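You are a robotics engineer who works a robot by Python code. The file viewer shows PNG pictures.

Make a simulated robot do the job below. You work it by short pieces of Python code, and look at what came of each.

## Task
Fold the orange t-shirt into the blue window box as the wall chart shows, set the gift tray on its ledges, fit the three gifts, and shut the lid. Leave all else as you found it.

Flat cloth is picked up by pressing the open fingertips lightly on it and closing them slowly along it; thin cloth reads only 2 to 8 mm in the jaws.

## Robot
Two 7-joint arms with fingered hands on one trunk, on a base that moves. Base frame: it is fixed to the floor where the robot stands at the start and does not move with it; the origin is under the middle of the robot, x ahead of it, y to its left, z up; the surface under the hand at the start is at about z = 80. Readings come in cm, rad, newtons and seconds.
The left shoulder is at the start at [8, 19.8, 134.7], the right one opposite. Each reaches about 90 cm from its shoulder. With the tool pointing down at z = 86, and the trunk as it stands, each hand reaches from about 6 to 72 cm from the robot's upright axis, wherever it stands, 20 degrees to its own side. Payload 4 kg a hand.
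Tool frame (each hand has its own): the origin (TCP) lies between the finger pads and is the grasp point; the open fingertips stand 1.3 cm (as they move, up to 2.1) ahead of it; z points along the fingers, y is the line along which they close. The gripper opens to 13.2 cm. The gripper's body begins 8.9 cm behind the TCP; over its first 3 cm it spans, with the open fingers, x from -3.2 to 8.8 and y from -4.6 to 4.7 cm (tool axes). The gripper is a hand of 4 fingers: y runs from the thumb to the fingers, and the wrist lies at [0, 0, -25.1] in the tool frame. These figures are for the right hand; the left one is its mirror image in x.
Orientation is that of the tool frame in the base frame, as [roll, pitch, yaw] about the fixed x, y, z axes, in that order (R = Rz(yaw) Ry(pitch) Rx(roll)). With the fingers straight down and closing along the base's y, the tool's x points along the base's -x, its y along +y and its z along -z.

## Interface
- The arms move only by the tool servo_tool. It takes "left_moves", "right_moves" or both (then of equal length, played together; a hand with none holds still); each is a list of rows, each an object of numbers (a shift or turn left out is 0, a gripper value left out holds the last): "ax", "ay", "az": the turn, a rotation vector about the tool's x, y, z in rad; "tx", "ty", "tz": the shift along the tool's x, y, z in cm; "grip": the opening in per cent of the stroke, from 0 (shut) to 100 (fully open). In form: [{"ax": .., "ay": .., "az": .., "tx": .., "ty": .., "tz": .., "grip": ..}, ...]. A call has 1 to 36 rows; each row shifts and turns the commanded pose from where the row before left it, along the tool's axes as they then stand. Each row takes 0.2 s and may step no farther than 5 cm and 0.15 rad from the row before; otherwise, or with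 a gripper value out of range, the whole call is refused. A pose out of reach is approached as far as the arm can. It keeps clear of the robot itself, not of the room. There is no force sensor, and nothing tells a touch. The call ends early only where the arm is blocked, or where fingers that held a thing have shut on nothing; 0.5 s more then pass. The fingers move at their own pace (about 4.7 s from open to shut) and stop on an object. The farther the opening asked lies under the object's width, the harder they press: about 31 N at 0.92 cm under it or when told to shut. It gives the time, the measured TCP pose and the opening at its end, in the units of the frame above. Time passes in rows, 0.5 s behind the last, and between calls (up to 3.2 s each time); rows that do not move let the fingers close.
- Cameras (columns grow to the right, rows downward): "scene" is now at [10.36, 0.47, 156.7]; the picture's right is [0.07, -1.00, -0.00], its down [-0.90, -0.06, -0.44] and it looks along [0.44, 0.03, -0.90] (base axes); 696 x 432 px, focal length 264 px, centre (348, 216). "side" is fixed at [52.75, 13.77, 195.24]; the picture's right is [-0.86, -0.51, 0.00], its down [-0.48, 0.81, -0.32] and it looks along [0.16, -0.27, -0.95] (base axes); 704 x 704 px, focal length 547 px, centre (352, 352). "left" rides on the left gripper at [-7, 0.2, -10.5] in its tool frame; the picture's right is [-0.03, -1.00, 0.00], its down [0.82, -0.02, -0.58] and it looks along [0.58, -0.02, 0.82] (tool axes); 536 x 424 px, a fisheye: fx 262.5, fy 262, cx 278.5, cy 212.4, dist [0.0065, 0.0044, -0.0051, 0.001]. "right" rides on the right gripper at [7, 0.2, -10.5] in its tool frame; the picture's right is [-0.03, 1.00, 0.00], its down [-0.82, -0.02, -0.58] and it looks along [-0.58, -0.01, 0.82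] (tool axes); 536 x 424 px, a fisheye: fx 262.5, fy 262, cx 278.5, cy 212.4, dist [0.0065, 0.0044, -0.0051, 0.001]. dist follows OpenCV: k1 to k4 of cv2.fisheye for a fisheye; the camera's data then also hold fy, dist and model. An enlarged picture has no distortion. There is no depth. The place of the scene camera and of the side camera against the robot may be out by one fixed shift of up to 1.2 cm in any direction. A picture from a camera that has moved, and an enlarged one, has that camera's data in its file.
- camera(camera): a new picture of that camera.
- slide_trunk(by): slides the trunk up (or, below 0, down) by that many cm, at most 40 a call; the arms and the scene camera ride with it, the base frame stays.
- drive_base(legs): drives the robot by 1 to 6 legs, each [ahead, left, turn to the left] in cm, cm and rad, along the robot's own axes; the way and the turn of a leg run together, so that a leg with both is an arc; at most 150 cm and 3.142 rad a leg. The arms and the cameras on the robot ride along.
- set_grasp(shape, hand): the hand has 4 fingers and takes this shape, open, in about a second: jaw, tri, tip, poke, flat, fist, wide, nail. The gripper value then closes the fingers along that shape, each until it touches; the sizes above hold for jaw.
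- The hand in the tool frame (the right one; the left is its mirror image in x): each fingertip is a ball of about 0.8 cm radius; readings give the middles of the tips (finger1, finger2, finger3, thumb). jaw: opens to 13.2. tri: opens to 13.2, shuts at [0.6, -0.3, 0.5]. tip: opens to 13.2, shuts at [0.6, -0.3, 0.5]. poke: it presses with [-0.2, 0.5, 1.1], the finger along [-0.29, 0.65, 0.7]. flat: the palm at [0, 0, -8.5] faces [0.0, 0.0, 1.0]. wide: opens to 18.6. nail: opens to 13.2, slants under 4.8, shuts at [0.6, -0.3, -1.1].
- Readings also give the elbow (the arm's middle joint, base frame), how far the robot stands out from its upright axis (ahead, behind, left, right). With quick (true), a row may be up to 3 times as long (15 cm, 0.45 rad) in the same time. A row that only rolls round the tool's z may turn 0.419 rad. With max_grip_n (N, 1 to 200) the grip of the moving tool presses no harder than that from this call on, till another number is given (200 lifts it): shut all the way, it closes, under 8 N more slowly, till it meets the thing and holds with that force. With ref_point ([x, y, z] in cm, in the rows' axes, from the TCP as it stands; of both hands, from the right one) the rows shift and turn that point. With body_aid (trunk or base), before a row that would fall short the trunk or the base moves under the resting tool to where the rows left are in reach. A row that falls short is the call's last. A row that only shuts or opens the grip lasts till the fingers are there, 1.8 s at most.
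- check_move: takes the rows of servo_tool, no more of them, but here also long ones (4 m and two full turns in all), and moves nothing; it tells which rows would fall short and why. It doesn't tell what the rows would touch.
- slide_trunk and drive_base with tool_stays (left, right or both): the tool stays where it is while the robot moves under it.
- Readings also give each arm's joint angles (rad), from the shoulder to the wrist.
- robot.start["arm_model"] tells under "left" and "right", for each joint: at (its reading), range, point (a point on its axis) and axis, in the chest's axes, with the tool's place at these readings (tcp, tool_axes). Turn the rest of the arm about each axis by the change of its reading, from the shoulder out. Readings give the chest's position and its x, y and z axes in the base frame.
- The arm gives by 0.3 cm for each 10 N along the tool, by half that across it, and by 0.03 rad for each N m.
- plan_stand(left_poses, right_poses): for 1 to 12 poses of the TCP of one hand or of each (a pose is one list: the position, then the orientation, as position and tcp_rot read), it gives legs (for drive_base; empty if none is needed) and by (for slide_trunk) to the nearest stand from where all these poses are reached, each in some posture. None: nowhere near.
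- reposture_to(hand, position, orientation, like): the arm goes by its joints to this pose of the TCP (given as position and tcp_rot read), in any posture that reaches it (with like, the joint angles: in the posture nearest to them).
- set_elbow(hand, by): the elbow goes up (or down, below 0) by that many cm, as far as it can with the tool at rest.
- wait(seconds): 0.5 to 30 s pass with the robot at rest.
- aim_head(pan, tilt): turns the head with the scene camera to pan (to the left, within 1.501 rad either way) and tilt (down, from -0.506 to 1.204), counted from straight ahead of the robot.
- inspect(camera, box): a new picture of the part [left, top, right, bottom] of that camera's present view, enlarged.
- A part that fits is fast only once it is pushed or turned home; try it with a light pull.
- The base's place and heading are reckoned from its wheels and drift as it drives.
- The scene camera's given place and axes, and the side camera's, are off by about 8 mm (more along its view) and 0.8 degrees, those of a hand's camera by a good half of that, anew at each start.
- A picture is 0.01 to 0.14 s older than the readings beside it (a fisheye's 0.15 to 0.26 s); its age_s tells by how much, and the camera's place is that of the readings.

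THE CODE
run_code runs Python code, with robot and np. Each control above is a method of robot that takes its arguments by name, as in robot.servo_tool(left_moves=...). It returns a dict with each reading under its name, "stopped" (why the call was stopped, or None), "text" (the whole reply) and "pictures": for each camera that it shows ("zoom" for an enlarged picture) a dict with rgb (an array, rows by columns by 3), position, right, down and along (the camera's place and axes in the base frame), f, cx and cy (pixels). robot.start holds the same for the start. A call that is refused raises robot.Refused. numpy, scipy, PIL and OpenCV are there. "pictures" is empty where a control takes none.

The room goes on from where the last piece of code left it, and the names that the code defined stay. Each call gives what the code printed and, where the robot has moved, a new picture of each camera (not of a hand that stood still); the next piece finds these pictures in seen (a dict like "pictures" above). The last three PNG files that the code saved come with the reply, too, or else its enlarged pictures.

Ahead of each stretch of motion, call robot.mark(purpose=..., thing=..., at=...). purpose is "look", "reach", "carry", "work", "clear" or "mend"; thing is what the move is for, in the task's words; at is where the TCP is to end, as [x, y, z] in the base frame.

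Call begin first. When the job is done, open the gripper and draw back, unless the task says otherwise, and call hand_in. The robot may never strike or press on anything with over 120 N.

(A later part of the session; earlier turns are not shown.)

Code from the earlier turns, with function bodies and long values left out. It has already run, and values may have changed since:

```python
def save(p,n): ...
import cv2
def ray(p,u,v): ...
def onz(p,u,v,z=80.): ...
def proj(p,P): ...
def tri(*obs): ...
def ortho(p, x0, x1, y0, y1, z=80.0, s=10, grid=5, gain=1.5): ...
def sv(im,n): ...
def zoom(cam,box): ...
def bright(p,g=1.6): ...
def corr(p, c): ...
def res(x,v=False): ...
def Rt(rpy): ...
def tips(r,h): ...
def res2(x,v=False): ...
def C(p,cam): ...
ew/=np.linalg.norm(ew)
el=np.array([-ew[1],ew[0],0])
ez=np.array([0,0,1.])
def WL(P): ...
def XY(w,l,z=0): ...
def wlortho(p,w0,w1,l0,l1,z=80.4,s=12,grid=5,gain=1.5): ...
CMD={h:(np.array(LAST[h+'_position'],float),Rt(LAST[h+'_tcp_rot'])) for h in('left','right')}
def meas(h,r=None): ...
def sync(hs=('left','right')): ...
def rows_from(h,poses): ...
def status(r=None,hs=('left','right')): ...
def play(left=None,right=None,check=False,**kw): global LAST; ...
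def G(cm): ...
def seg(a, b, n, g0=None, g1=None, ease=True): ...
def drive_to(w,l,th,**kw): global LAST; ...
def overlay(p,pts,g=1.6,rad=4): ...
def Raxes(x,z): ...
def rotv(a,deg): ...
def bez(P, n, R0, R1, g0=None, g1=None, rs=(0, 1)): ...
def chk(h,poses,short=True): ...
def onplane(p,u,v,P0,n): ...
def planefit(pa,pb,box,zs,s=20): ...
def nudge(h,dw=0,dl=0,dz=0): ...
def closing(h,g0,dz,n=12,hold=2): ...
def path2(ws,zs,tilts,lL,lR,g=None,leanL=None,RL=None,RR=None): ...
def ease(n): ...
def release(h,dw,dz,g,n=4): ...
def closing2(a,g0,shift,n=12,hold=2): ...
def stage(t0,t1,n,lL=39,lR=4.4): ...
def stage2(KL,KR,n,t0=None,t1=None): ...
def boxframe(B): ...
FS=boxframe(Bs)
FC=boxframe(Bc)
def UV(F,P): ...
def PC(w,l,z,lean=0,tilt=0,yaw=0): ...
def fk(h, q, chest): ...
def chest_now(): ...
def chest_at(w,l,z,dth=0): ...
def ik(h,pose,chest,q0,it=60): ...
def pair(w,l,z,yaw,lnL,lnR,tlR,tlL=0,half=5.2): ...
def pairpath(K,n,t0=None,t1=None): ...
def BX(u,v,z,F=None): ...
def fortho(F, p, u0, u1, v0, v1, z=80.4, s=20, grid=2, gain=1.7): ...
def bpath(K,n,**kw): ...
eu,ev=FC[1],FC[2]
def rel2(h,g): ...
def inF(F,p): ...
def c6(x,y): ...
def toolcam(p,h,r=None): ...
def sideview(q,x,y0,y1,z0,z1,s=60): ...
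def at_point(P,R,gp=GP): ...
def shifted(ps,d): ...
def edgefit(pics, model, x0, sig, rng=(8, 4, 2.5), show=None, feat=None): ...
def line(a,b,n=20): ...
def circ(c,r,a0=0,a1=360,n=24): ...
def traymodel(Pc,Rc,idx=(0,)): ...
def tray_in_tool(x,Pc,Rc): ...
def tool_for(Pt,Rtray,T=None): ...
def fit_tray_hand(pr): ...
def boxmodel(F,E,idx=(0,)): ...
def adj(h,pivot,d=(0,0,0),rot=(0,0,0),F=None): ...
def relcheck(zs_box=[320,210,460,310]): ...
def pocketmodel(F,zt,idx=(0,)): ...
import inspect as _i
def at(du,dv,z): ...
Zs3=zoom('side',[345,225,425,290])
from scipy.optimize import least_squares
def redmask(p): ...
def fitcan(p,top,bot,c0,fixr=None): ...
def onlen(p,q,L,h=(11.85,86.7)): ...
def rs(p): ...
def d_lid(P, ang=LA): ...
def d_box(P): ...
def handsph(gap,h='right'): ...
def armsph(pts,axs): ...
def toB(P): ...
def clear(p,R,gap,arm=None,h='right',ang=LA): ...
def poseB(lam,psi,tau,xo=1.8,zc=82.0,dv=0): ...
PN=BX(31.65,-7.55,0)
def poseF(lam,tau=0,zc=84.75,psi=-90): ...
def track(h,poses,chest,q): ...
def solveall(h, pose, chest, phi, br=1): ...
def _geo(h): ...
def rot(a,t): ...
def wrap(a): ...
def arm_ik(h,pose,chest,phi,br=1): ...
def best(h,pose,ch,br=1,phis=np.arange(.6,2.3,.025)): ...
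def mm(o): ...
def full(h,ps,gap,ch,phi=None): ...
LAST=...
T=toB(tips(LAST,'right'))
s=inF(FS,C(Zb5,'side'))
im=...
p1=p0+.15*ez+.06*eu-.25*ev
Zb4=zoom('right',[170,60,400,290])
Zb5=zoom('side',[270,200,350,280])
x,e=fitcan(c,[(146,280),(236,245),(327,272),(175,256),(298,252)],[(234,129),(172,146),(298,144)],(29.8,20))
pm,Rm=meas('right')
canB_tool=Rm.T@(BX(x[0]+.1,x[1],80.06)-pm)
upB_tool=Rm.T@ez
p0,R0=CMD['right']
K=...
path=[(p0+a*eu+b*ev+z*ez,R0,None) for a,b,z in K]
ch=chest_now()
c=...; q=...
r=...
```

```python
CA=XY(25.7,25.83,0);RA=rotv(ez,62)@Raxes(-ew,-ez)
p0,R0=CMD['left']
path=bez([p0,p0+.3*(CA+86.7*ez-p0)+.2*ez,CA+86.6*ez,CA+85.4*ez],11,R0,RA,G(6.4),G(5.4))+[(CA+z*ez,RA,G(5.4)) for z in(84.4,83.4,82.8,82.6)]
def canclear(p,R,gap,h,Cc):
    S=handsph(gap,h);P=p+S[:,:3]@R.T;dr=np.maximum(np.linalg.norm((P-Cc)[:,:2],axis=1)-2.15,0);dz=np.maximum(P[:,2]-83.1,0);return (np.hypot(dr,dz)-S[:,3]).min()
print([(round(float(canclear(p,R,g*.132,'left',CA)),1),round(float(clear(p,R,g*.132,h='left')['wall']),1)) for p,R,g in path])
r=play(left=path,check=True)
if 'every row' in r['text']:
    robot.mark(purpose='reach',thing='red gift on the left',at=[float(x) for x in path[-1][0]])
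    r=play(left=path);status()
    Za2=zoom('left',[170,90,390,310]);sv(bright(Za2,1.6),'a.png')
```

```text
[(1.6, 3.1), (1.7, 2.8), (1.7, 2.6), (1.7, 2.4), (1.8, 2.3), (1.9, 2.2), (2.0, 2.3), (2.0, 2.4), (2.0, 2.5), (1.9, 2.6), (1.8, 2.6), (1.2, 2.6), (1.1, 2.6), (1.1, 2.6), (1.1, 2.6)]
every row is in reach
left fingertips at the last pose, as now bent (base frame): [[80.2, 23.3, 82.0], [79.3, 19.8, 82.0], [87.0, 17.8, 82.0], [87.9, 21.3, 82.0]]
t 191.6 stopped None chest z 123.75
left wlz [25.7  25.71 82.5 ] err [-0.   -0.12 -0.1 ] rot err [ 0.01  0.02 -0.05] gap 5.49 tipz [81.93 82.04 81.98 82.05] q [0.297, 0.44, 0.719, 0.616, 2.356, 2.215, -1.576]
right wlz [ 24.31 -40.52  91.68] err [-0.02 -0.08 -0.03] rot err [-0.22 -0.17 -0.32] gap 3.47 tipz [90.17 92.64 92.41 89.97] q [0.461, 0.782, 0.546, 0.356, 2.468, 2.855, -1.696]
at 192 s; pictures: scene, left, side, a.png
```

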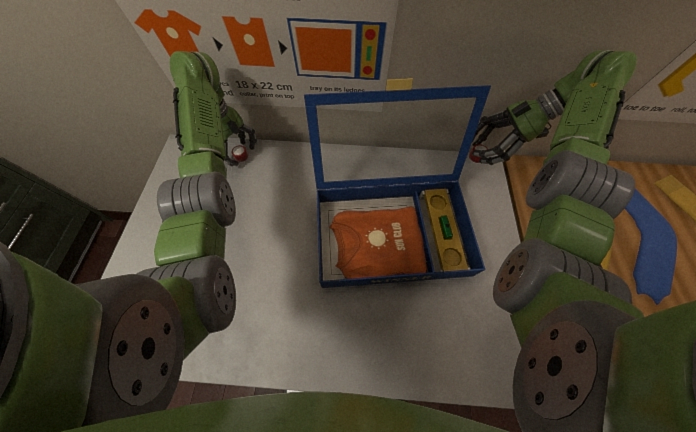

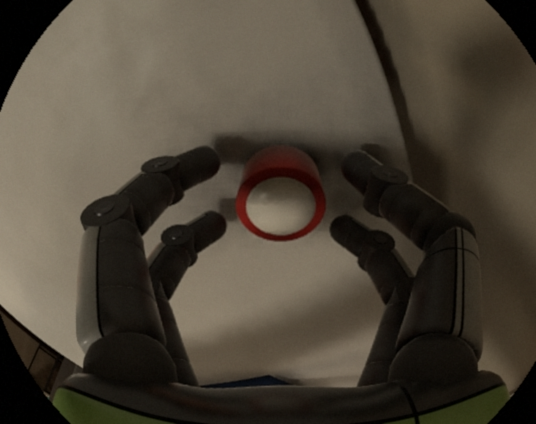

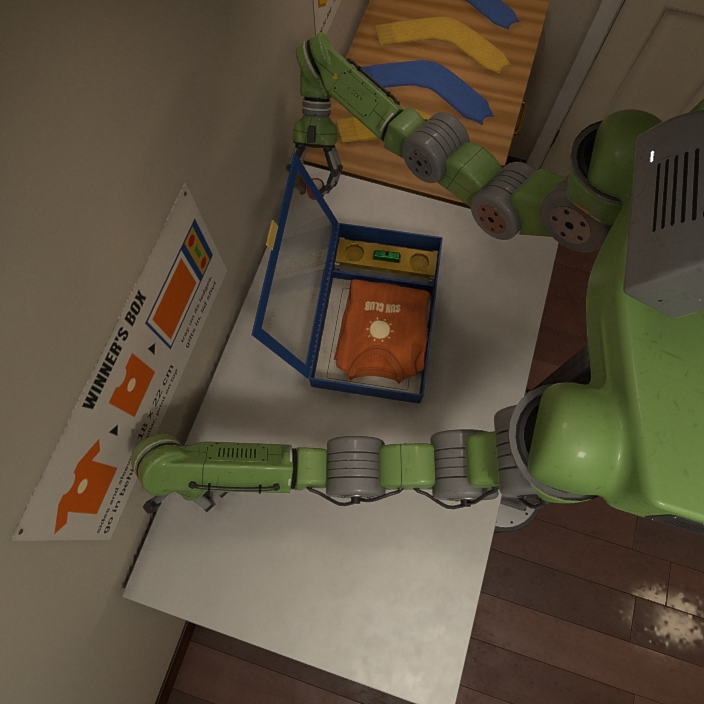

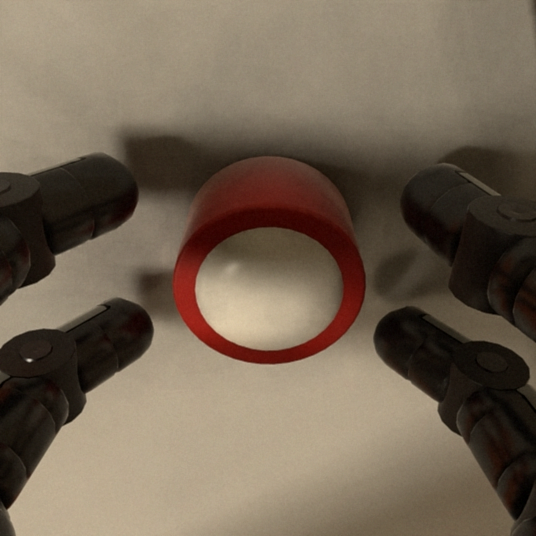

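```python
p0,R0=CMD['left'];p1=p0+.1*ez
r=play(left=[(p1,R0,G(4.6)),(p1,R0,G(3.9)),(p1,R0,G(3.2)),(p1,R0,G(1.6))],max_grip_n=10);status(hs=('left',));print(r['left_fingertips'])
Za3=zoom('left',[170,90,390,310]);sv(bright(Za3,1.6),'a.png')
pm,Rm=meas('left');a=C(Za3,'left')
```

```text
t 194.3 stopped None chest z 123.75
left wlz [25.73 25.68 82.6 ] err [ 0.03 -0.15 -0.1 ] rot err [ 0.01  0.02 -0.05] gap 2.29 tipz [82.1  82.23 82.11 82.14] q [0.295, 0.442, 0.721, 0.614, 2.354, 2.218, -1.578]
[[-1.76, 1.81, 0.5], [1.76, 1.78, 0.37], [1.83, -1.93, 0.49], [-1.93, -1.84, 0.46]]
at 194 s; pictures: scene, left, side, a.png
```

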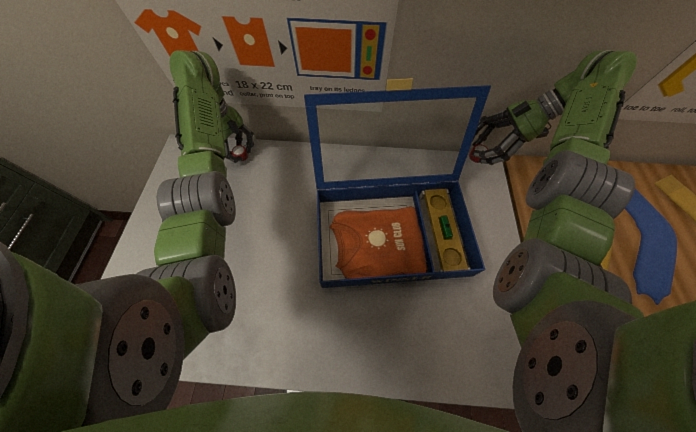

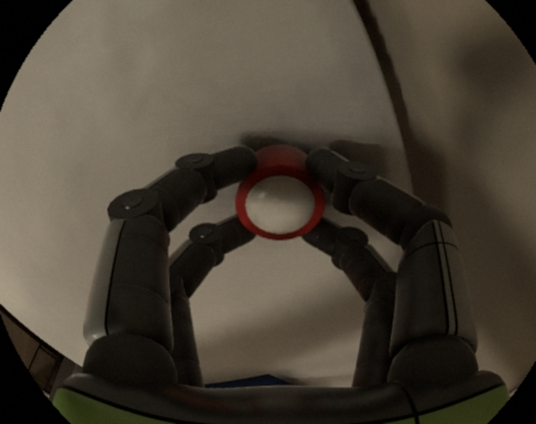

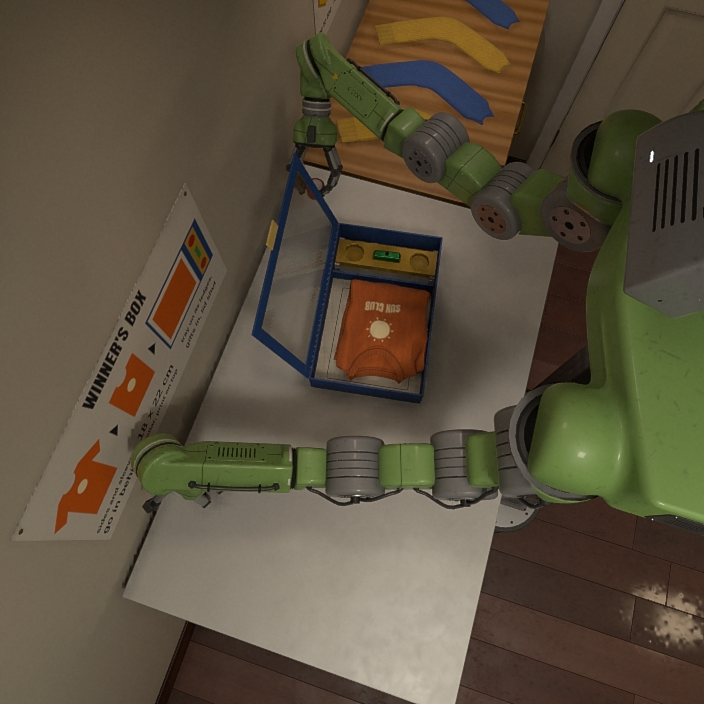

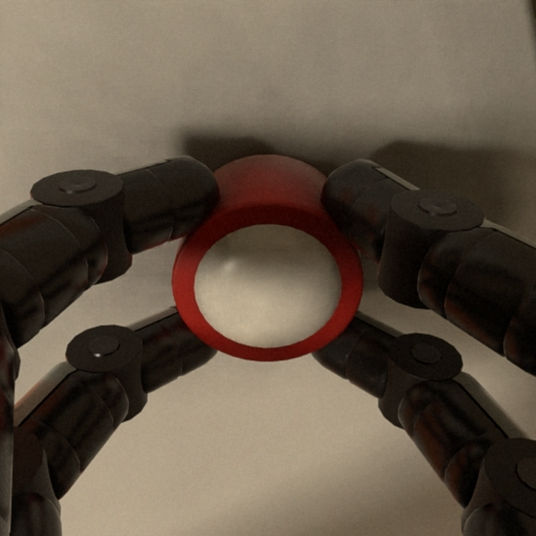

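```python
x,e=fitcan(a,[(172,282),(267,202),(363,282),(267,361)],[(267,154),(235,161),(300,161)],onz(a,267,282,82.7));print(x,e)
canA_tool=Rm.T@(np.array([x[0],x[1],80.06])-pm);print(canA_tool);Za3ref=Za3
def lidpose(th,lean,r=25.0,u=18.55,cam=-1,yaw=0):
    t=np.radians(th);P=BX(u,11.85-r*np.cos(t),86.7+r*np.sin(t))
    R=rotv(ez,yaw)@rotv(eu,lean)@Raxes(cam*eu,-ez);return P-.4*R[:,2],R
p,R=lidpose(0,52);print(toB(p-25.1*R[:,2]))
for bw in(-50,-53,-56):
  for bl in(-10.4,-14,-18):
    ch=chest_at(bw,bl,123.7)
    o=[mm(best('right',poseF(40,2,psi=psi),ch)) for psi in(-100,-110)]+[mm(best('left',(PN+85.4*ez,Raxes(-ev,-ez)),ch))]
    for cz in(133,142):
        ch=chest_at(bw,bl,cz);o.append([mm(best('right',lidpose(th,le),ch)) for th,le in((110,30),(60,38),(0,52))])
    print(bw,bl,o)
```

```text
[83.64 20.51  2.1   2.62] 0.0144596923736513
[ 0.03 -0.05  2.54]
[[ 18.55 -33.24 102.4 ]]
-50 -10.4 [(0.19, 2.13), (0.35, 2.13), (0.56, 1.83), [(0.51, 2.28), (0.14, 2.28), (0.06, 1.5)], [(0.37, 2.1), (0.43, 2.28), (0.26, 1.3)]]
-50 -14 [(0.25, 2.13), (0.42, 2.13), (0.56, 1.83), [(0.51, 2.25), (0.15, 2.28), (0.26, 1.6)], [(0.36, 2.08), (0.35, 2.28), (0.51, 1.38)]]
-50 -18 [(0.32, 2.13), (0.49, 2.13), (0.53, 1.83), [(0.44, 2.23), (0.19, 2.28), (0.39, 1.65)], [(0.29, 2.05), (0.28, 2.28), (0.57, 1.4)]]
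-53 -10.4 [(0.18, 2.1), (0.34, 2.1), (0.49, 1.75), [(0.44, 2.2), (0.19, 2.28), (-0.04, 1.45)], [(0.31, 2.03), (0.41, 2.28), (0.16, 1.25)]]
-53 -14 [(0.23, 2.1), (0.4, 2.1), (0.56, 1.83), [(0.45, 2.18), (0.21, 2.28), (0.17, 1.58)], [(0.32, 2.0), (0.38, 2.28), (0.4, 1.35)]]
-53 -18 [(0.3, 2.1), (0.45, 2.08), (0.56, 1.83), [(0.36, 2.13), (0.26, 2.28), (0.32, 1.63)], [(0.23, 1.95), (0.3, 2.28), (0.54, 1.4)]]
-56 -10.4 [(0.15, 2.05), (0.31, 2.05), (0.36, 1.6), [(0.36, 2.1), (0.27, 2.28), (-0.04, 1.7)], [(0.25, 1.93), (0.4, 2.28), (0.1, 1.18)]]
-56 -14 [(0.21, 2.05), (0.37, 2.05), (0.49, 1.75), [(0.37, 2.08), (0.3, 2.28), (0.12, 1.53)], [(0.25, 1.88), (0.4, 2.28), (0.33, 1.33)]]
-56 -18 [(0.27, 2.05), (0.42, 2.03), (0.56, 1.83), [(0.29, 2.03), (0.33, 2.28), (0.26, 1.58)], [(0.16, 1.83), (0.33, 2.28), (0.49, 1.38)]]
at 194 s; pictures: none, as the robot has not moved
```

```python
p0,R0=CMD['left'];pr,Rr=CMD['right']
K=[(0,.5),(0,1.6),(-.2,3.4),(-.6,5.5),(-1.2,7.5),(-1.8,8.8),(-2.1,9.3)]
L=[(p0+a*ew+z*ez,R0,None) for a,z in K];Rr_=[(pr,Rr,G(2.8)) for _ in K]
robot.mark(purpose='carry',thing='red gifts',at=[float(x) for x in L[-1][0]])
r=play(left=L,right=Rr_,max_grip_n=10);status();print(r['left_fingertips'],r['right_fingertips'])
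if not r['stopped'] and r['left_finger_gap']>2.0 and r['right_finger_gap']>3.0:
    robot.mark(purpose='carry',thing='red gifts',at=[float(x) for x in CMD['right'][0]-18.2*ew-5.6*el])
    r=drive_to(-52.7,-16,LAST['robot x, y, heading'][2]);status();print(r['robot x, y, heading'],WL([*r['robot x, y, heading'][:2],0]))
```

```text
t 196.2 stopped None chest z 123.75
left wlz [23.66 25.67 91.93] err [ 0.06 -0.16 -0.07] rot err [ 0.01  0.02 -0.05] gap 2.29 tipz [91.43 91.56 91.44 91.47] q [0.307, 0.353, 1.079, 0.52, 2.126, 2.541, -1.819]
right wlz [ 24.32 -40.51  91.67] err [-0.01 -0.07 -0.04] rot err [-0.22 -0.17 -0.32] gap 3.07 tipz [90.2  92.88 92.69 90.  ] q [0.461, 0.784, 0.545, 0.356, 2.468, 2.855, -1.695]
[[-1.76, 1.81, 0.5], [1.76, 1.78, 0.37], [1.83, -1.93, 0.49], [-1.93, -1.84, 0.46]] [[1.8, 2.6, 0.53], [-1.83, 0.74, -0.02], [-1.78, -0.9, 0.11], [1.79, -2.66, 0.57]]
t 198.3 stopped None chest z 123.75
left wlz [ 6.16 19.67 91.98] err [0. 0. 0.] rot err [0. 0. 0.] gap 2.29 tipz [91.48 91.61 91.49 91.52] q [0.307, 0.354, 1.077, 0.52, 2.126, 2.541, -1.817]
right wlz [  6.23 -46.54  91.71] err [0. 0. 0.] rot err [0. 0. 0.] gap 3.08 tipz [90.24 92.9  92.73 90.04] q [0.461, 0.784, 0.543, 0.358, 2.47, 2.855, -1.695]
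[16.39, -37.13, 0.222] [-52.75 -15.37   0.  ]
at 198 s; pictures: scene, right, left, side
```

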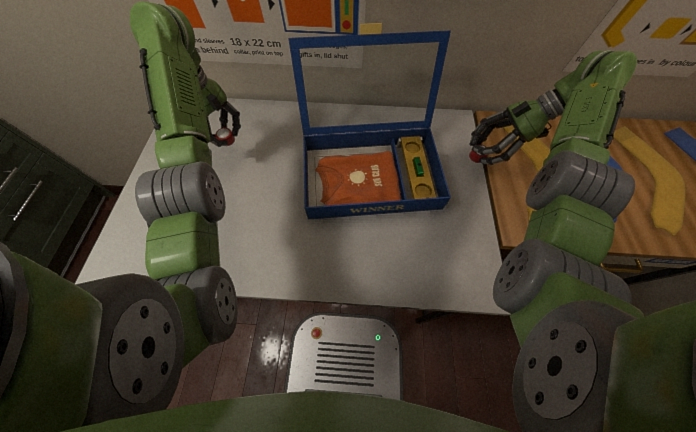

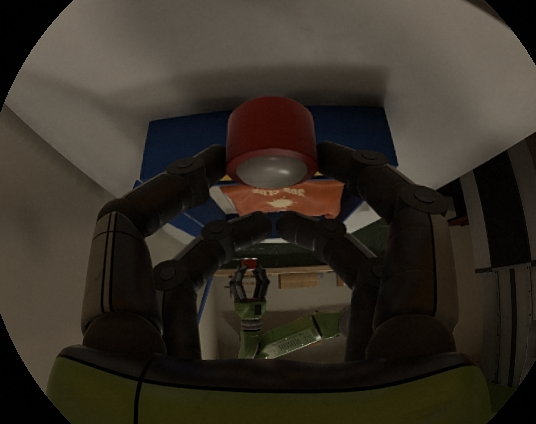

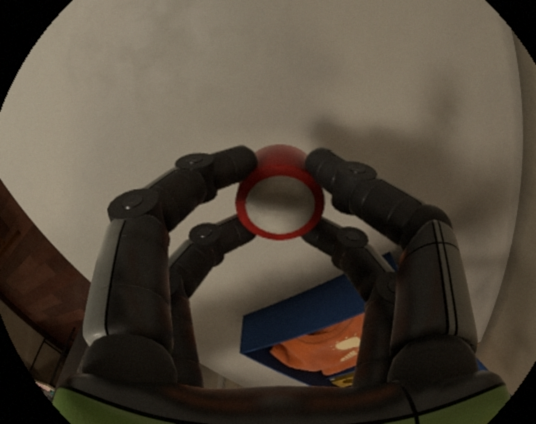

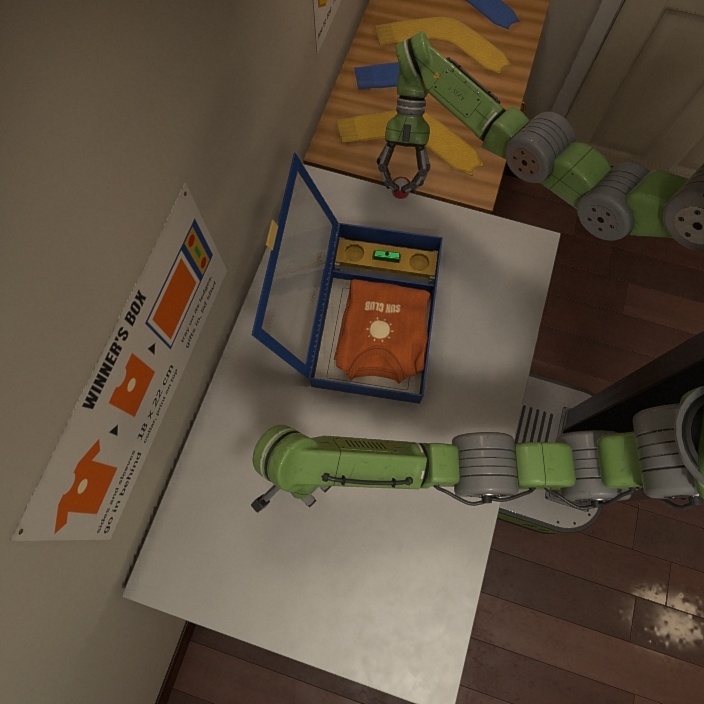

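```python
Z1=zoom('right',[115,90,215,190]);Z2=zoom('right',[335,85,435,185]);Z3=zoom('left',[215,285,305,375])
pts_=[BX(u,v,z) for u in(-.15,37.05) for v in(-11.9,11.86) for z in(80.06,86.65)]
sv(overlay(C(Z1,'right'),pts_,2.6),'a.png');sv(overlay(C(Z2,'right'),pts_,2.6),'b.png');sv(overlay(C(Z3,'left'),pts_,2.2),'c.png')
```

```text
at 198 s; pictures: a.png, b.png, c.png
```

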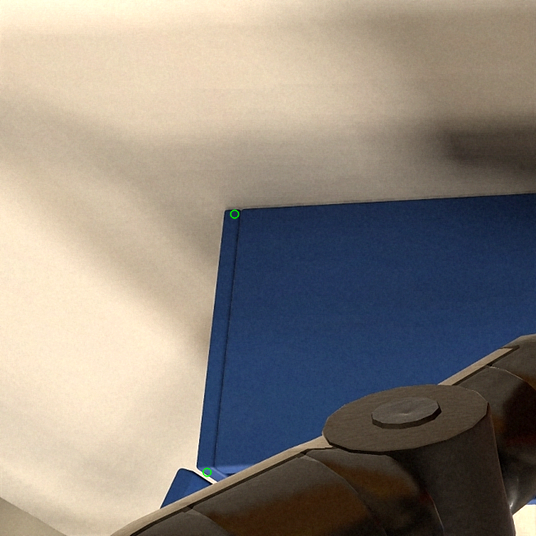

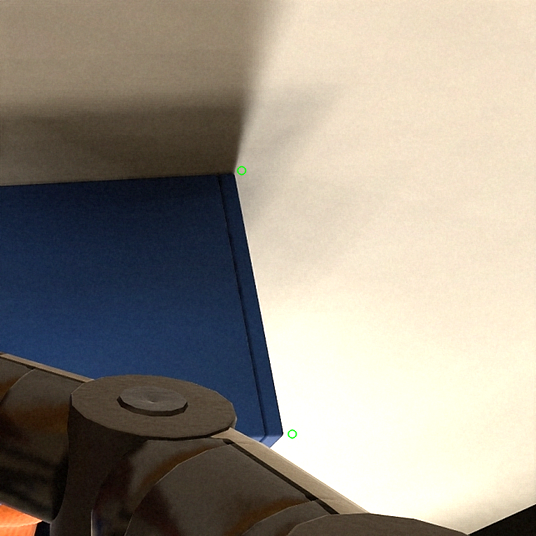

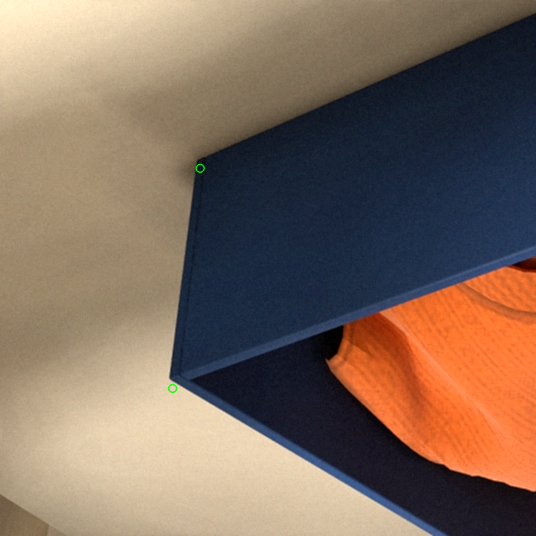

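```python
c1=inF(FC,C(Z1,'right'));c2=inF(FC,C(Z2,'right'));c3=inF(FC,C(Z3,'left'))
O=np.array([onz(c1,225,210,80.06),onz(c2,235,174,80.06),onz(c3,197,160,80.06),onz(c3,170,378,86.65)]);print(O)
Nn=np.array([[37.08,11.85],[36.97,-11.92],[-.15,-11.85],[-.15,-11.85]])
def f(x):
    Rz=rot(ez,x[2])[:2,:2];return ((Nn-[32,0])@Rz.T+[32,0]+x[:2]-O[:,:2]).ravel()
s=least_squares(f,[0,0,0]);print(s.x,np.degrees(s.x[2]),s.fun)
FCold=FC;Q=rot(ez,s.x[2]);e1,e2=Q@FC[1],Q@FC[2];FC=(BX(32+s.x[0],s.x[1],0)-32*e1,e1,e2);eu,ev=e1,e2;MB=np.stack([FC[1],FC[2],ez],1)
PN=BX(31.65,-7.55,0);PF=BX(31.65,7.55,0)
ch=chest_now()
# right: can pose -> tool pose
def Rlean(lam,psi,tau=2):
    d=np.cos(np.radians(psi))*eu+np.sin(np.radians(psi))*ev;n=np.cross(ez,d);return rotv(d,-tau)@rotv(n,lam)@Raxes(d,-ez)
pr,Rr=CMD['right'];cb0=pr+Rr@canB_tool;print(UV(FC,cb0))
for psi in range(0,-121,-15):
    t=min(1,-psi/110);cb=cb0+(PF+88*ez-cb0)*t;o=[]
    for lam in(15,25,32,40):
        R=Rlean(lam,psi);ps=(cb-R@canB_tool,R);o.append([None if (q:=arm_ik('right',ps,ch,phi)) is None else round(float(q[4]),2) for phi in(1.7,1.9)])
    print(psi,o)
```

```text
[[ 37.22  11.99  80.06]
 [ 36.95 -11.79  80.06]
 [ -0.56 -11.68  80.06]
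 [ -0.65 -11.55  86.65]]
[-0.16  0.1  -0.01] -0.36537525572952323 [-0.23 -0.08 -0.22 -0.06  0.18  0.14  0.27  0.01]
[46.41 -0.71 88.18]
0 [[2.51, 2.19], [2.54, None], [2.52, None], [2.38, None]]
-15 [[2.62, 2.38], [2.74, 2.49], [2.8, 2.54], [2.86, 2.56]]
-30 [[2.7, 2.5], [2.87, 2.7], [2.98, 2.83], [3.1, 2.96]]
-45 [[2.75, 2.58], [2.95, 2.81], [3.08, 2.96], [3.23, 3.12]]
-60 [[2.76, 2.61], [2.96, 2.83], [3.11, 2.99], [3.27, 3.16]]
-75 [[2.74, 2.59], [2.92, 2.79], [3.04, 2.93], [3.2, 3.08]]
-90 [[2.68, 2.54], [2.81, 2.7], [2.89, 2.79], [2.99, 2.89]]
-105 [[2.6, 2.47], [2.66, 2.55], [2.68, 2.59], [2.69, 2.62]]
-120 [[2.52, 2.38], [2.5, 2.4], [2.47, 2.39], [2.4, 2.35]]
at 198 s; pictures: none, as the robot has not moved
```

```python
from scipy.interpolate import PchipInterpolator as Pc
FC=(FC[0]+.1*eu,FC[1],FC[2]);PN=BX(31.65,-7.55,0);PF=BX(31.65,7.55,0)
lamf=Pc([0,15,30,45,60,75,90,100,110],[40,31,21,17,16.5,19.5,26,33,40])
Rfin=Rlean(40,-110);print(Rfin@upB_tool,Rr@upB_tool)
n=22;path=[]
P=np.array([cb0,cb0+2.2*ez-3*eu,PF+92*ez+1*eu-2*ev,PF+87.6*ez])
for i in range(1,n+1):
    s=i/n;s=.5*s+.5*(3*s*s-2*s**3);Q=P.copy()
    while len(Q)>1: Q=Q[:-1]*(1-s)+Q[1:]*s
    R=Rlean(float(lamf(110*s)),-110*s);path.append((Q[0]-R@canB_tool,R,None))
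for z in(86.6,85.9,85.6): path.append((PF+z*ez-Rfin@canB_tool,Rfin,None))
def d_walls(B):
    # distance to the four thin walls and the tray top
    dz=np.maximum(B[:,2]-86.65,0);du=np.maximum(np.abs(B[:,0]-36.95)-.15,0);dv=np.maximum(np.abs(B[:,1])-11.85,0)
    d1=np.sqrt(du**2+dv**2+dz**2);du2=np.maximum(B[:,0]-37.1,0);dv2=np.maximum(np.abs(np.abs(B[:,1])-11.7)-.15,0);return np.minimum(d1,np.sqrt(du2**2+dv2**2+dz**2))
def wallclear(p,R,gap,h):
    S=handsph(gap,h);B=toB(p+S[:,:3]@R.T);return (d_walls(B)-S[:,3]).min()
for p,R,_ in path[::2]:
    cb=p+R@canB_tool;ring=np.array([cb+2.1*(np.cos(t)*(R@np.cross(upB_tool,[0,1,0]))+np.sin(t)*R[:,1]) for t in np.arange(0,6.3,.4)])
    print(UV(FC,cb),round(float(d_walls(toB(ring)).min()),1),round(float(wallclear(p,R,3.7,'right')),1),round(float(clear(p,R,3.7)['lid']),1),mm(best('right',(p,R),ch)))
pe=PF+82.8*ez-Rfin@canB_tool;print('seated',wallclear(pe,Rfin,3.7,'right'),wallclear(pe,Rfin,4.6,'right'),clear(pe,Rfin,4.6)['lid'])
r=play(right=path,check=True)
```

```text
[ 0. -0.  1.] [0.   0.01 1.  ]
Traceback (most recent call last):
  File "code125", line 20, in <module>
    print(UV(FC,cb),round(float(d_walls(toB(ring)).min()),1),round(float(wallclear(p,R,3.7,'right')),1),round(float(clear(p,R,3.7)['lid']),1),mm(best('right',(p,R),ch)))
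                                                                                                                    ~~~~~^^^^^^^^^
  File "code99", line 33, in clear
    return dict(lid=dl.min(),box=(d_box(B)-r).min(),wall=(35.0-(P@ew-(XY(0,0,0)@ew))-r).min(),table=(P[:,2]-80.06-r).min(),i=int(dl.argmin()))
                                                                ~~~~^^~~~~~~~~~~~~~
ValueError: operands could not be broadcast together with shapes (57,) (4,)
at 198 s; pictures: none, as the robot has not moved
```

```python
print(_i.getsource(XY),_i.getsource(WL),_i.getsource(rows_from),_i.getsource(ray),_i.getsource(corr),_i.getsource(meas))
O=CA-25.7*ew-25.83*el;print(O,WL([33.02,-28.19,0]))
for p,R,_ in path[::2]:
    cb=p+R@canB_tool;ring=np.array([cb+2.1*(np.cos(t)*(R@np.cross(upB_tool,[0,1,0]))+np.sin(t)*R[:,1]) for t in np.arange(0,6.3,.4)])
    print(UV(FC,cb),round(float(d_walls(toB(ring)).min()),1),round(float(wallclear(p,R,3.7,'right')),1),round(float(clear(p,R,3.7)['lid']),1),mm(best('right',(p,R),ch)))
pe=PF+82.8*ez-Rfin@canB_tool;print('seated',wallclear(pe,Rfin,3.7,'right'),wallclear(pe,Rfin,4.6,'right'),clear(pe,Rfin,4.6)['lid'])
r=play(right=path,check=True)
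```

```text
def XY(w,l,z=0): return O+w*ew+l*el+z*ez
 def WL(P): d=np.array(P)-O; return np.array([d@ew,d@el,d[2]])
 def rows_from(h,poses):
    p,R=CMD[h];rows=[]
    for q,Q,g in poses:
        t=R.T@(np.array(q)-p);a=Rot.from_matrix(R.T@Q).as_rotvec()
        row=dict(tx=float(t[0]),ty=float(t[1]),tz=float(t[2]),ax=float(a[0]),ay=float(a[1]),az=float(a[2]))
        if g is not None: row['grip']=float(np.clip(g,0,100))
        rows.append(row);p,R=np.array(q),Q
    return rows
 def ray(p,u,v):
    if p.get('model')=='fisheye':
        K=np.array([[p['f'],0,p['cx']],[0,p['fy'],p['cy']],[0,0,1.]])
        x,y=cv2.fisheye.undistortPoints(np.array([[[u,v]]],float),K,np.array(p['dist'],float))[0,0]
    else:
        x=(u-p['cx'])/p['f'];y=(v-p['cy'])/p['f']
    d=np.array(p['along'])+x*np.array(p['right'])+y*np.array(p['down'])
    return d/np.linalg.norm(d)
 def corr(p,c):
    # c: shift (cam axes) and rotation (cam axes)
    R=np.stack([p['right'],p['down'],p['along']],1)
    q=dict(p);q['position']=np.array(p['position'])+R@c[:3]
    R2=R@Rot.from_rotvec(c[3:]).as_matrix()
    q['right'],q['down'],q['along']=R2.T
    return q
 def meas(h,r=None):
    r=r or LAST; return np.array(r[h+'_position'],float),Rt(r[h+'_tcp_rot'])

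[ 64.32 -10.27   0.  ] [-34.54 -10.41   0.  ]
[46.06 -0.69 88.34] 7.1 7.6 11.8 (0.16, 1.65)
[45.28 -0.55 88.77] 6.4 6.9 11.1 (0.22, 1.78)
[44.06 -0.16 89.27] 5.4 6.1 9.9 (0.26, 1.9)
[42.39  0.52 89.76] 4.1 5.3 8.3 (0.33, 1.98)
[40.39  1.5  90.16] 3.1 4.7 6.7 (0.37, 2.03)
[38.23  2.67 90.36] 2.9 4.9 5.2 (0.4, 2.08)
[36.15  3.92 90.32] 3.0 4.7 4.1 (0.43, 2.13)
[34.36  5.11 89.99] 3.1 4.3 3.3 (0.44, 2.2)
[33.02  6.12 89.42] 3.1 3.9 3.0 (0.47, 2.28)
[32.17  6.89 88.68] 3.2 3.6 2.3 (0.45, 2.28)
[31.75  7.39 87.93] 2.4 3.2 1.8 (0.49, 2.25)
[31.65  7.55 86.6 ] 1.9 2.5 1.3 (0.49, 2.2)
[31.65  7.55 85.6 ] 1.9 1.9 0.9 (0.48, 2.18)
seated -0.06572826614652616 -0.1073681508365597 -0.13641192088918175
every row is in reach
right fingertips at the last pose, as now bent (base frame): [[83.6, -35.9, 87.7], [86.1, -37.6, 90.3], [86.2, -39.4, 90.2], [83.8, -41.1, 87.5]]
at 198 s; pictures: scene, side
```

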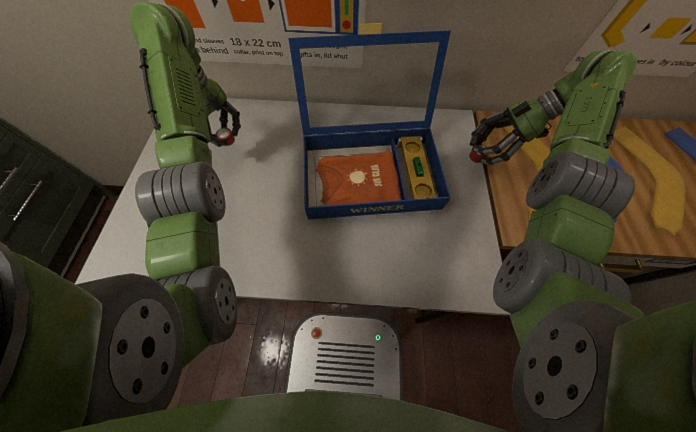

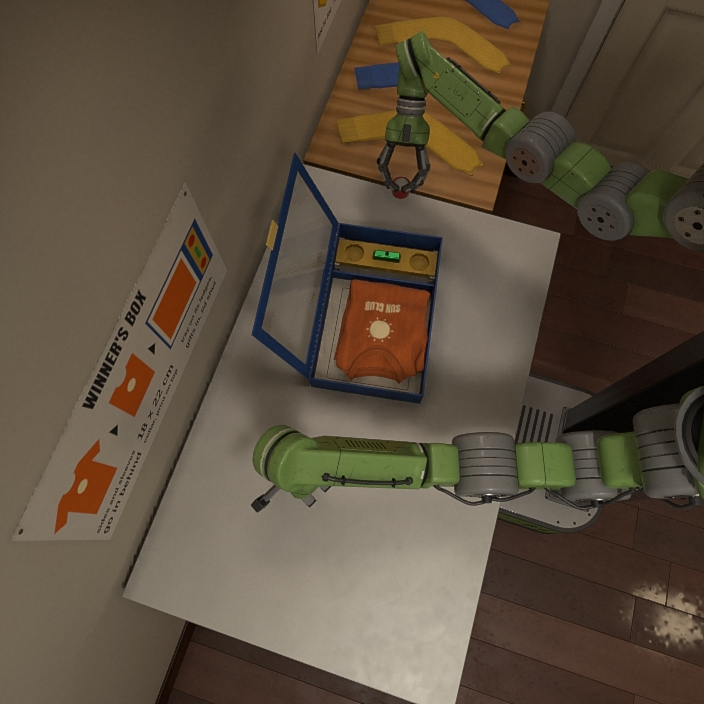

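```python
for psi in(-94,-97,-100,-103,-106):
    R=Rlean(40,psi);pe=PF+82.8*ez-R@canB_tool;S=handsph(4.3);S[:,0]*=np.where(np.abs(S[:,0])==1.95,1.8/1.95,1);B=toB(pe+S[:,:3]@R.T);dw=d_walls(B)-S[:,3]
    print(psi,'upper',round(dw[:24].min(),2),'lower',round(dw[24:48].min(),2),'lid',round((d_lid(B)-S[:,3]).min(),2),arm_ik('right',(pe,R),ch,1.75))
PS=101.
lamf=Pc([0,15,30,45,60,75,88,PS],[40,31,21,17,16.5,20,28.5,40]);Rfin=Rlean(40,-PS)
path=[];PP=np.array([cb0,cb0+2.2*ez-3*eu,PF+92*ez+1*eu-2*ev,PF+87.6*ez])
for i in range(1,22):
    s=i/21;s=.5*s+.5*(3*s*s-2*s**3);Q=PP.copy()
    while len(Q)>1: Q=Q[:-1]*(1-s)+Q[1:]*s
    R=Rlean(float(lamf(PS*s)),-PS*s);path.append((Q[0]-R@canB_tool,R,None))
for z in(86.6,85.9,85.6): path.append((PF+z*ez-Rfin@canB_tool,Rfin,None))
print(max(np.linalg.norm([r_['ax'],r_['ay'],r_['az']]) for r_ in rows_from('right',path)))
r=play(right=path,check=True)
```

```text
-94 upper 0.33 lower -0.19 lid 0.58 [-0.05 -0.33  1.45  0.64  2.86  1.24  1.19]
-97 upper 0.21 lower -0.07 lid 0.45 [-0.06 -0.33  1.45  0.64  2.81  1.23  1.27]
-100 upper 0.11 lower 0.05 lid 0.32 [-0.08 -0.33  1.45  0.64  2.75  1.24  1.35]
-103 upper 0.02 lower 0.18 lid 0.21 [-0.1  -0.33  1.44  0.63  2.7   1.24  1.43]
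-106 upper -0.06 lower 0.33 lid 0.1 [-0.12 -0.32  1.44  0.63  2.64  1.25  1.51]
0.1111368420626165
every row is in reach
right fingertips at the last pose, as now bent (base frame): [[83.2, -35.9, 87.7], [86.0, -37.2, 90.3], [86.3, -39.0, 90.2], [84.2, -41.0, 87.5]]
at 198 s; pictures: scene, side
```

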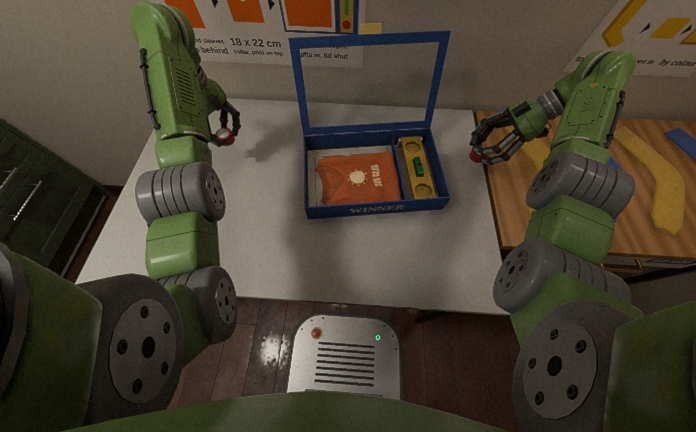

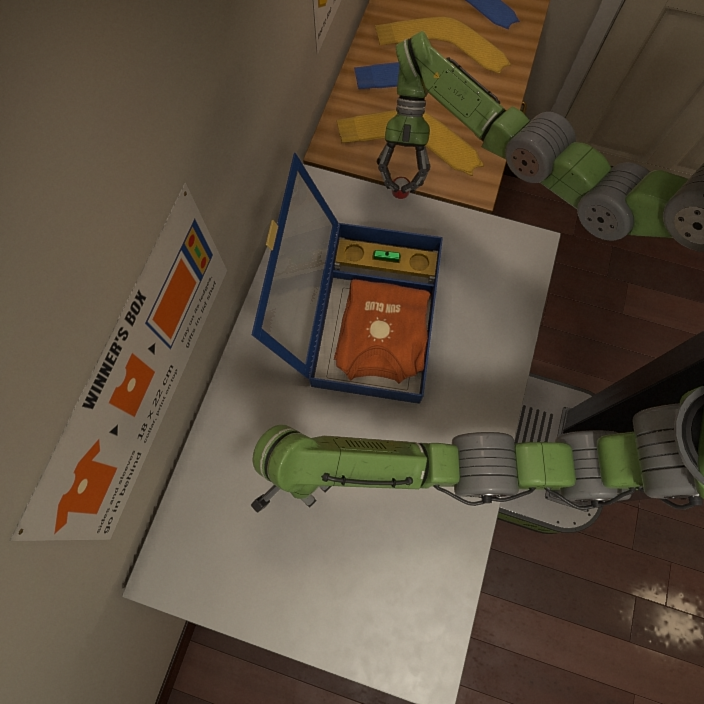

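```python
robot.mark(purpose='carry',thing='red gift into the far pocket',at=[float(x) for x in path[-1][0]])
r=play(right=path);status(hs=('right',));print(r['right_fingertips'],WL(r['right_elbow']))
Zf=zoom('right',[170,30,400,260]);sv(bright(Zf,2.2),'a.png')
Zfs=zoom('side',[325,215,395,285]);sv(bright(Zfs,1.8),'b.png')
```

```text
t 204.1 stopped None chest z 123.69
right wlz [ 13.57 -31.95  89.12] err [ 0.07  0.02 -0.02] rot err [ 0.34 -0.2  -0.15] gap 3.07 tipz [87.66 90.33 90.15 87.42] q [-0.086, 0.173, 0.347, 1.646, 2.546, 1.759, 1.154]
[[1.8, 2.6, 0.53], [-1.85, 0.98, 0.03], [-1.78, -0.9, 0.11], [1.79, -2.66, 0.57]] [-30.23 -34.3   94.4 ]
at 204 s; pictures: scene, right, side, a.png, b.png
```

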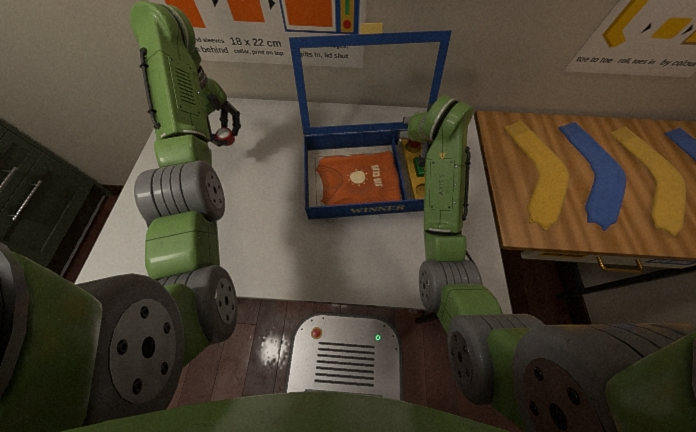

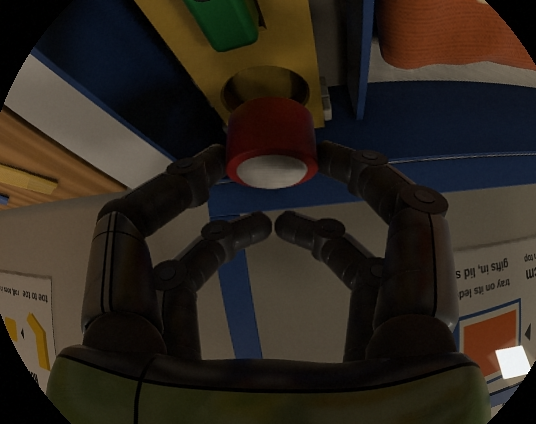

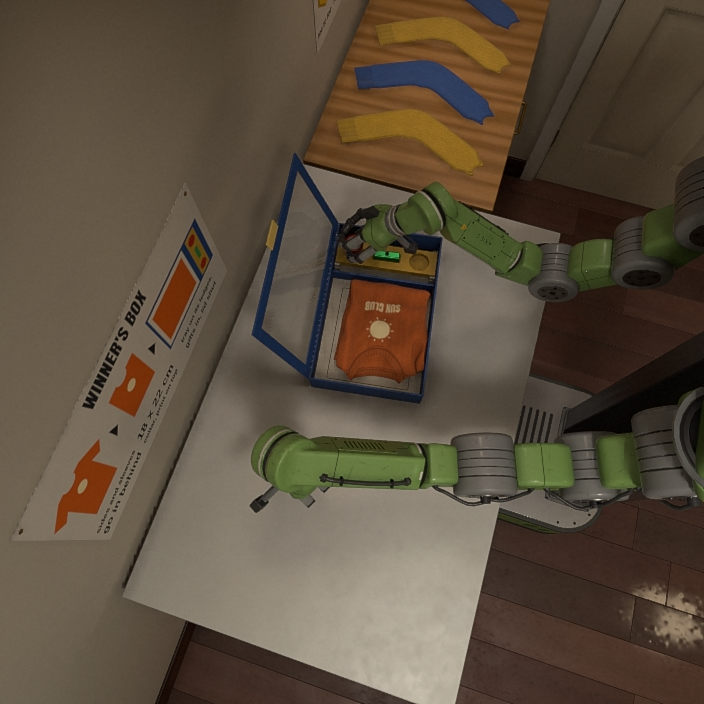

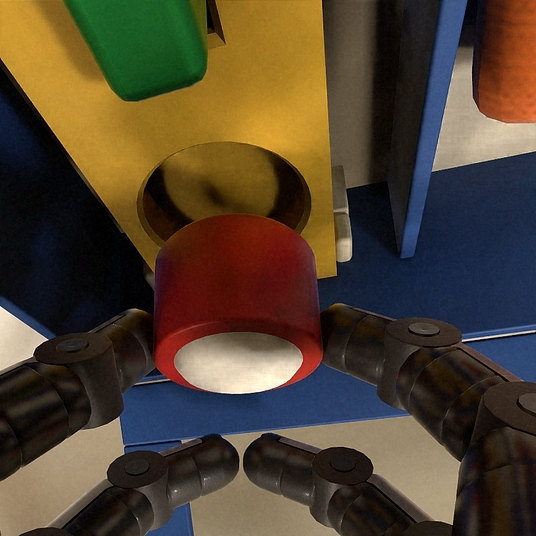

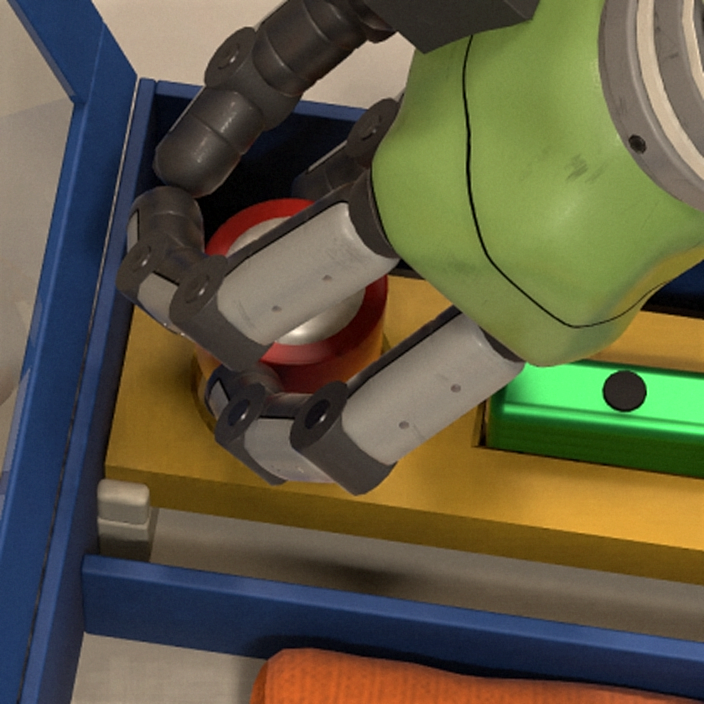

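```python
# pocket rims from the earlier free side view
s0=inF(FS,C(Zs3,'side'))
def fitring(p,q,z):
    X=np.array([onz(p,*a,z) for a in q]);s=least_squares(lambda x:np.hypot(X[:,0]-x[0],X[:,1]-x[1])-x[2],[*X.mean(0)[:2],2.2]);return s.x,np.abs(s.fun).max()
print('far rim (side)',fitring(s0,[(171,308),(85,234),(80,386),(145,254),(146,362),(20,258),(18,362)],83.97))
print('near rim (side)',fitring(s0,[(564,393),(655,315),(650,468),(590,338),(590,445)],83.97))
c=inF(FC,C(Zf,'right'))
rimq=[(137,202),(218,141),(311,203),(160,161),(280,156),(148,236),(306,226),(190,145),(250,144)]
for z in(83.97,84.15,84.3): print(z,fitring(c,rimq,z))
top=[(155,352),(235,319),(324,345),(183,329),(296,325)];bot=[(236,213),(180,228),(295,226)]
for zb in(85.55,85.75,85.9):
    print('can',zb,fitring(c,top,zb+2.66),[onz(c,*a,zb) for a in bot])
    x,e=fitring(c,top,zb+2.66);print('   bottom residual',[round(float(np.hypot(*(onz(c,*a,zb)[:2]-x[:2]))-x[2]),2) for a in bot])
s=inF(FS,C(Zfs,'side'));print('can top (side)',fitring(s,[(388,282),(297,199),(207,250),(300,366),(362,342),(245,210)],88.2))
sv(cv2.resize(bright(Zf,2.6)[120:410,110:360],None,fx=4,fy=4,interpolation=cv2.INTER_CUBIC),'a.png')
```

```text
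far rim (side) (array([31.54,  7.41,  2.25]), np.float64(0.039670669031018235))
near rim (side) (array([31.48, -7.4 ,  2.2 ]), np.float64(0.04486845754295432))
83.97 (array([31.8 ,  7.38,  2.35]), np.float64(0.025799598973439863))
84.15 (array([31.75,  7.17,  2.3 ]), np.float64(0.025287937916165237))
84.3 (array([31.71,  7.  ,  2.26]), np.float64(0.02486155371093446))
can 85.55 (array([31.61,  7.52,  2.13]), np.float64(0.01616658038385177)) [array([31.11,  5.54, 85.55]), array([32.48,  5.67, 85.55]), array([29.87,  6.33, 85.55])]
   bottom residual [-0.08, -0.08, -0.02]
can 85.75 (array([31.52,  7.08,  2.04]), np.float64(0.015498012205156009)) [array([31.06,  5.31, 85.75]), array([32.4 ,  5.43, 85.75]), array([29.86,  6.08, 85.75])]
   bottom residual [-0.21, -0.17, -0.1]
can 85.9 (array([31.45,  6.74,  1.98]), np.float64(0.014996586048973581)) [array([31.03,  5.13, 85.9 ]), array([32.33,  5.25, 85.9 ]), array([29.85,  5.89, 85.9 ])]
   bottom residual [-0.31, -0.24, -0.16]
can top (side) (array([31.59,  7.5 ,  2.08]), np.float64(0.018439020645692583))
at 204 s; pictures: a.png
```

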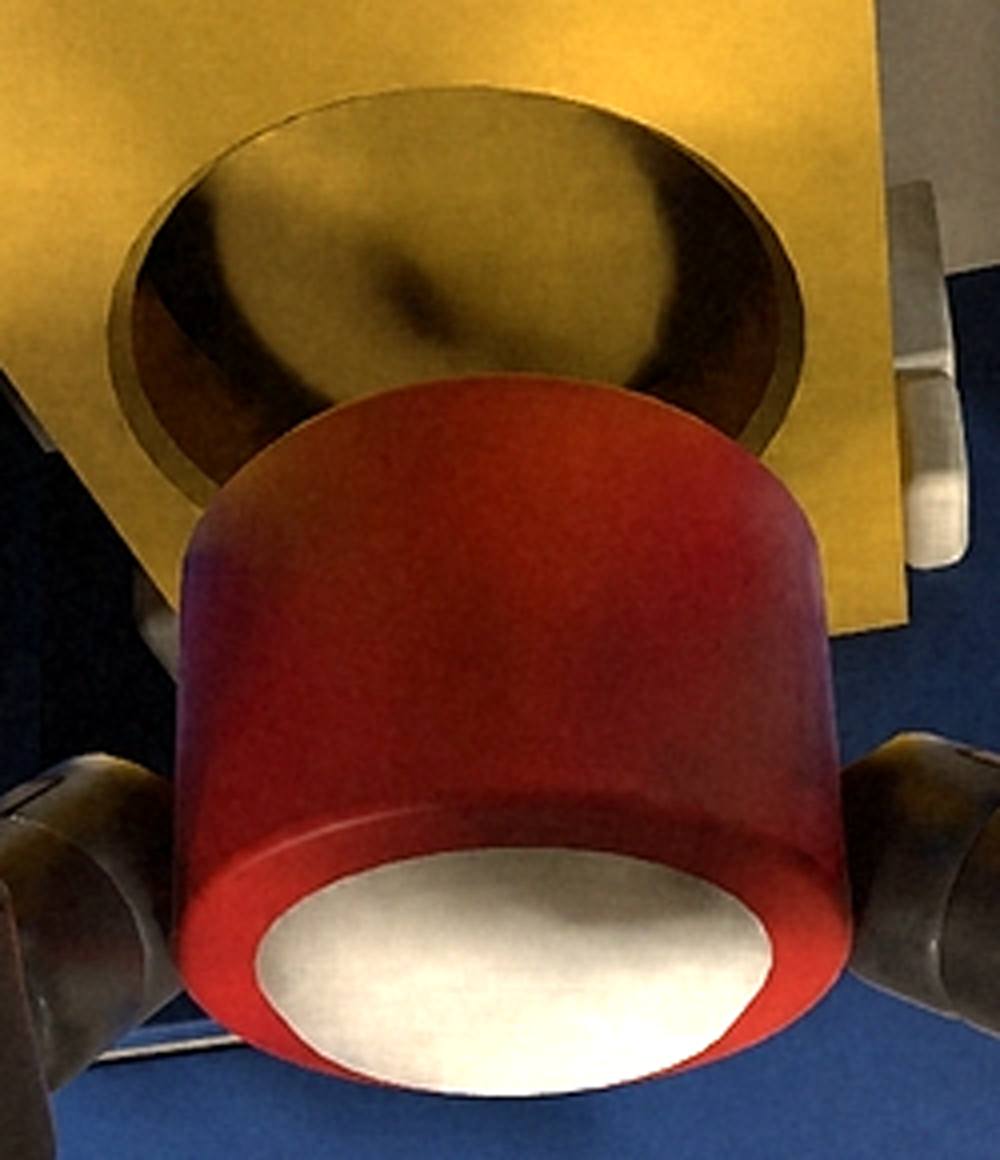

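```python
p0,R0=CMD['right'];d=.16*eu-.08*ev
path=[(p0+d*k-z*ez,R0,None) for k,z in((.8,.35),(1,.85),(1,1.25),(1,1.4))]
robot.mark(purpose='carry',thing='red gift into the far pocket',at=[float(x) for x in p0+d-2.75*ez])
r=play(right=path);status(hs=('right',))
Zf2=zoom('right',[200,60,340,200]);sv(bright(Zf2,2.6),'a.png')
Zfs=zoom('side',[325,215,395,285]);sv(bright(Zfs,1.8),'b.png')
```

```text
t 205.4 stopped None chest z 123.69
right wlz [ 13.54 -32.14  87.7 ] err [ 0.1  -0.   -0.04] rot err [ 0.33 -0.09 -0.1 ] gap 3.07 tipz [86.24 88.91 88.73 86.  ] q [-0.082, 0.164, 0.325, 1.637, 2.573, 1.709, 1.175]
at 205 s; pictures: scene, right, side, a.png, b.png
```

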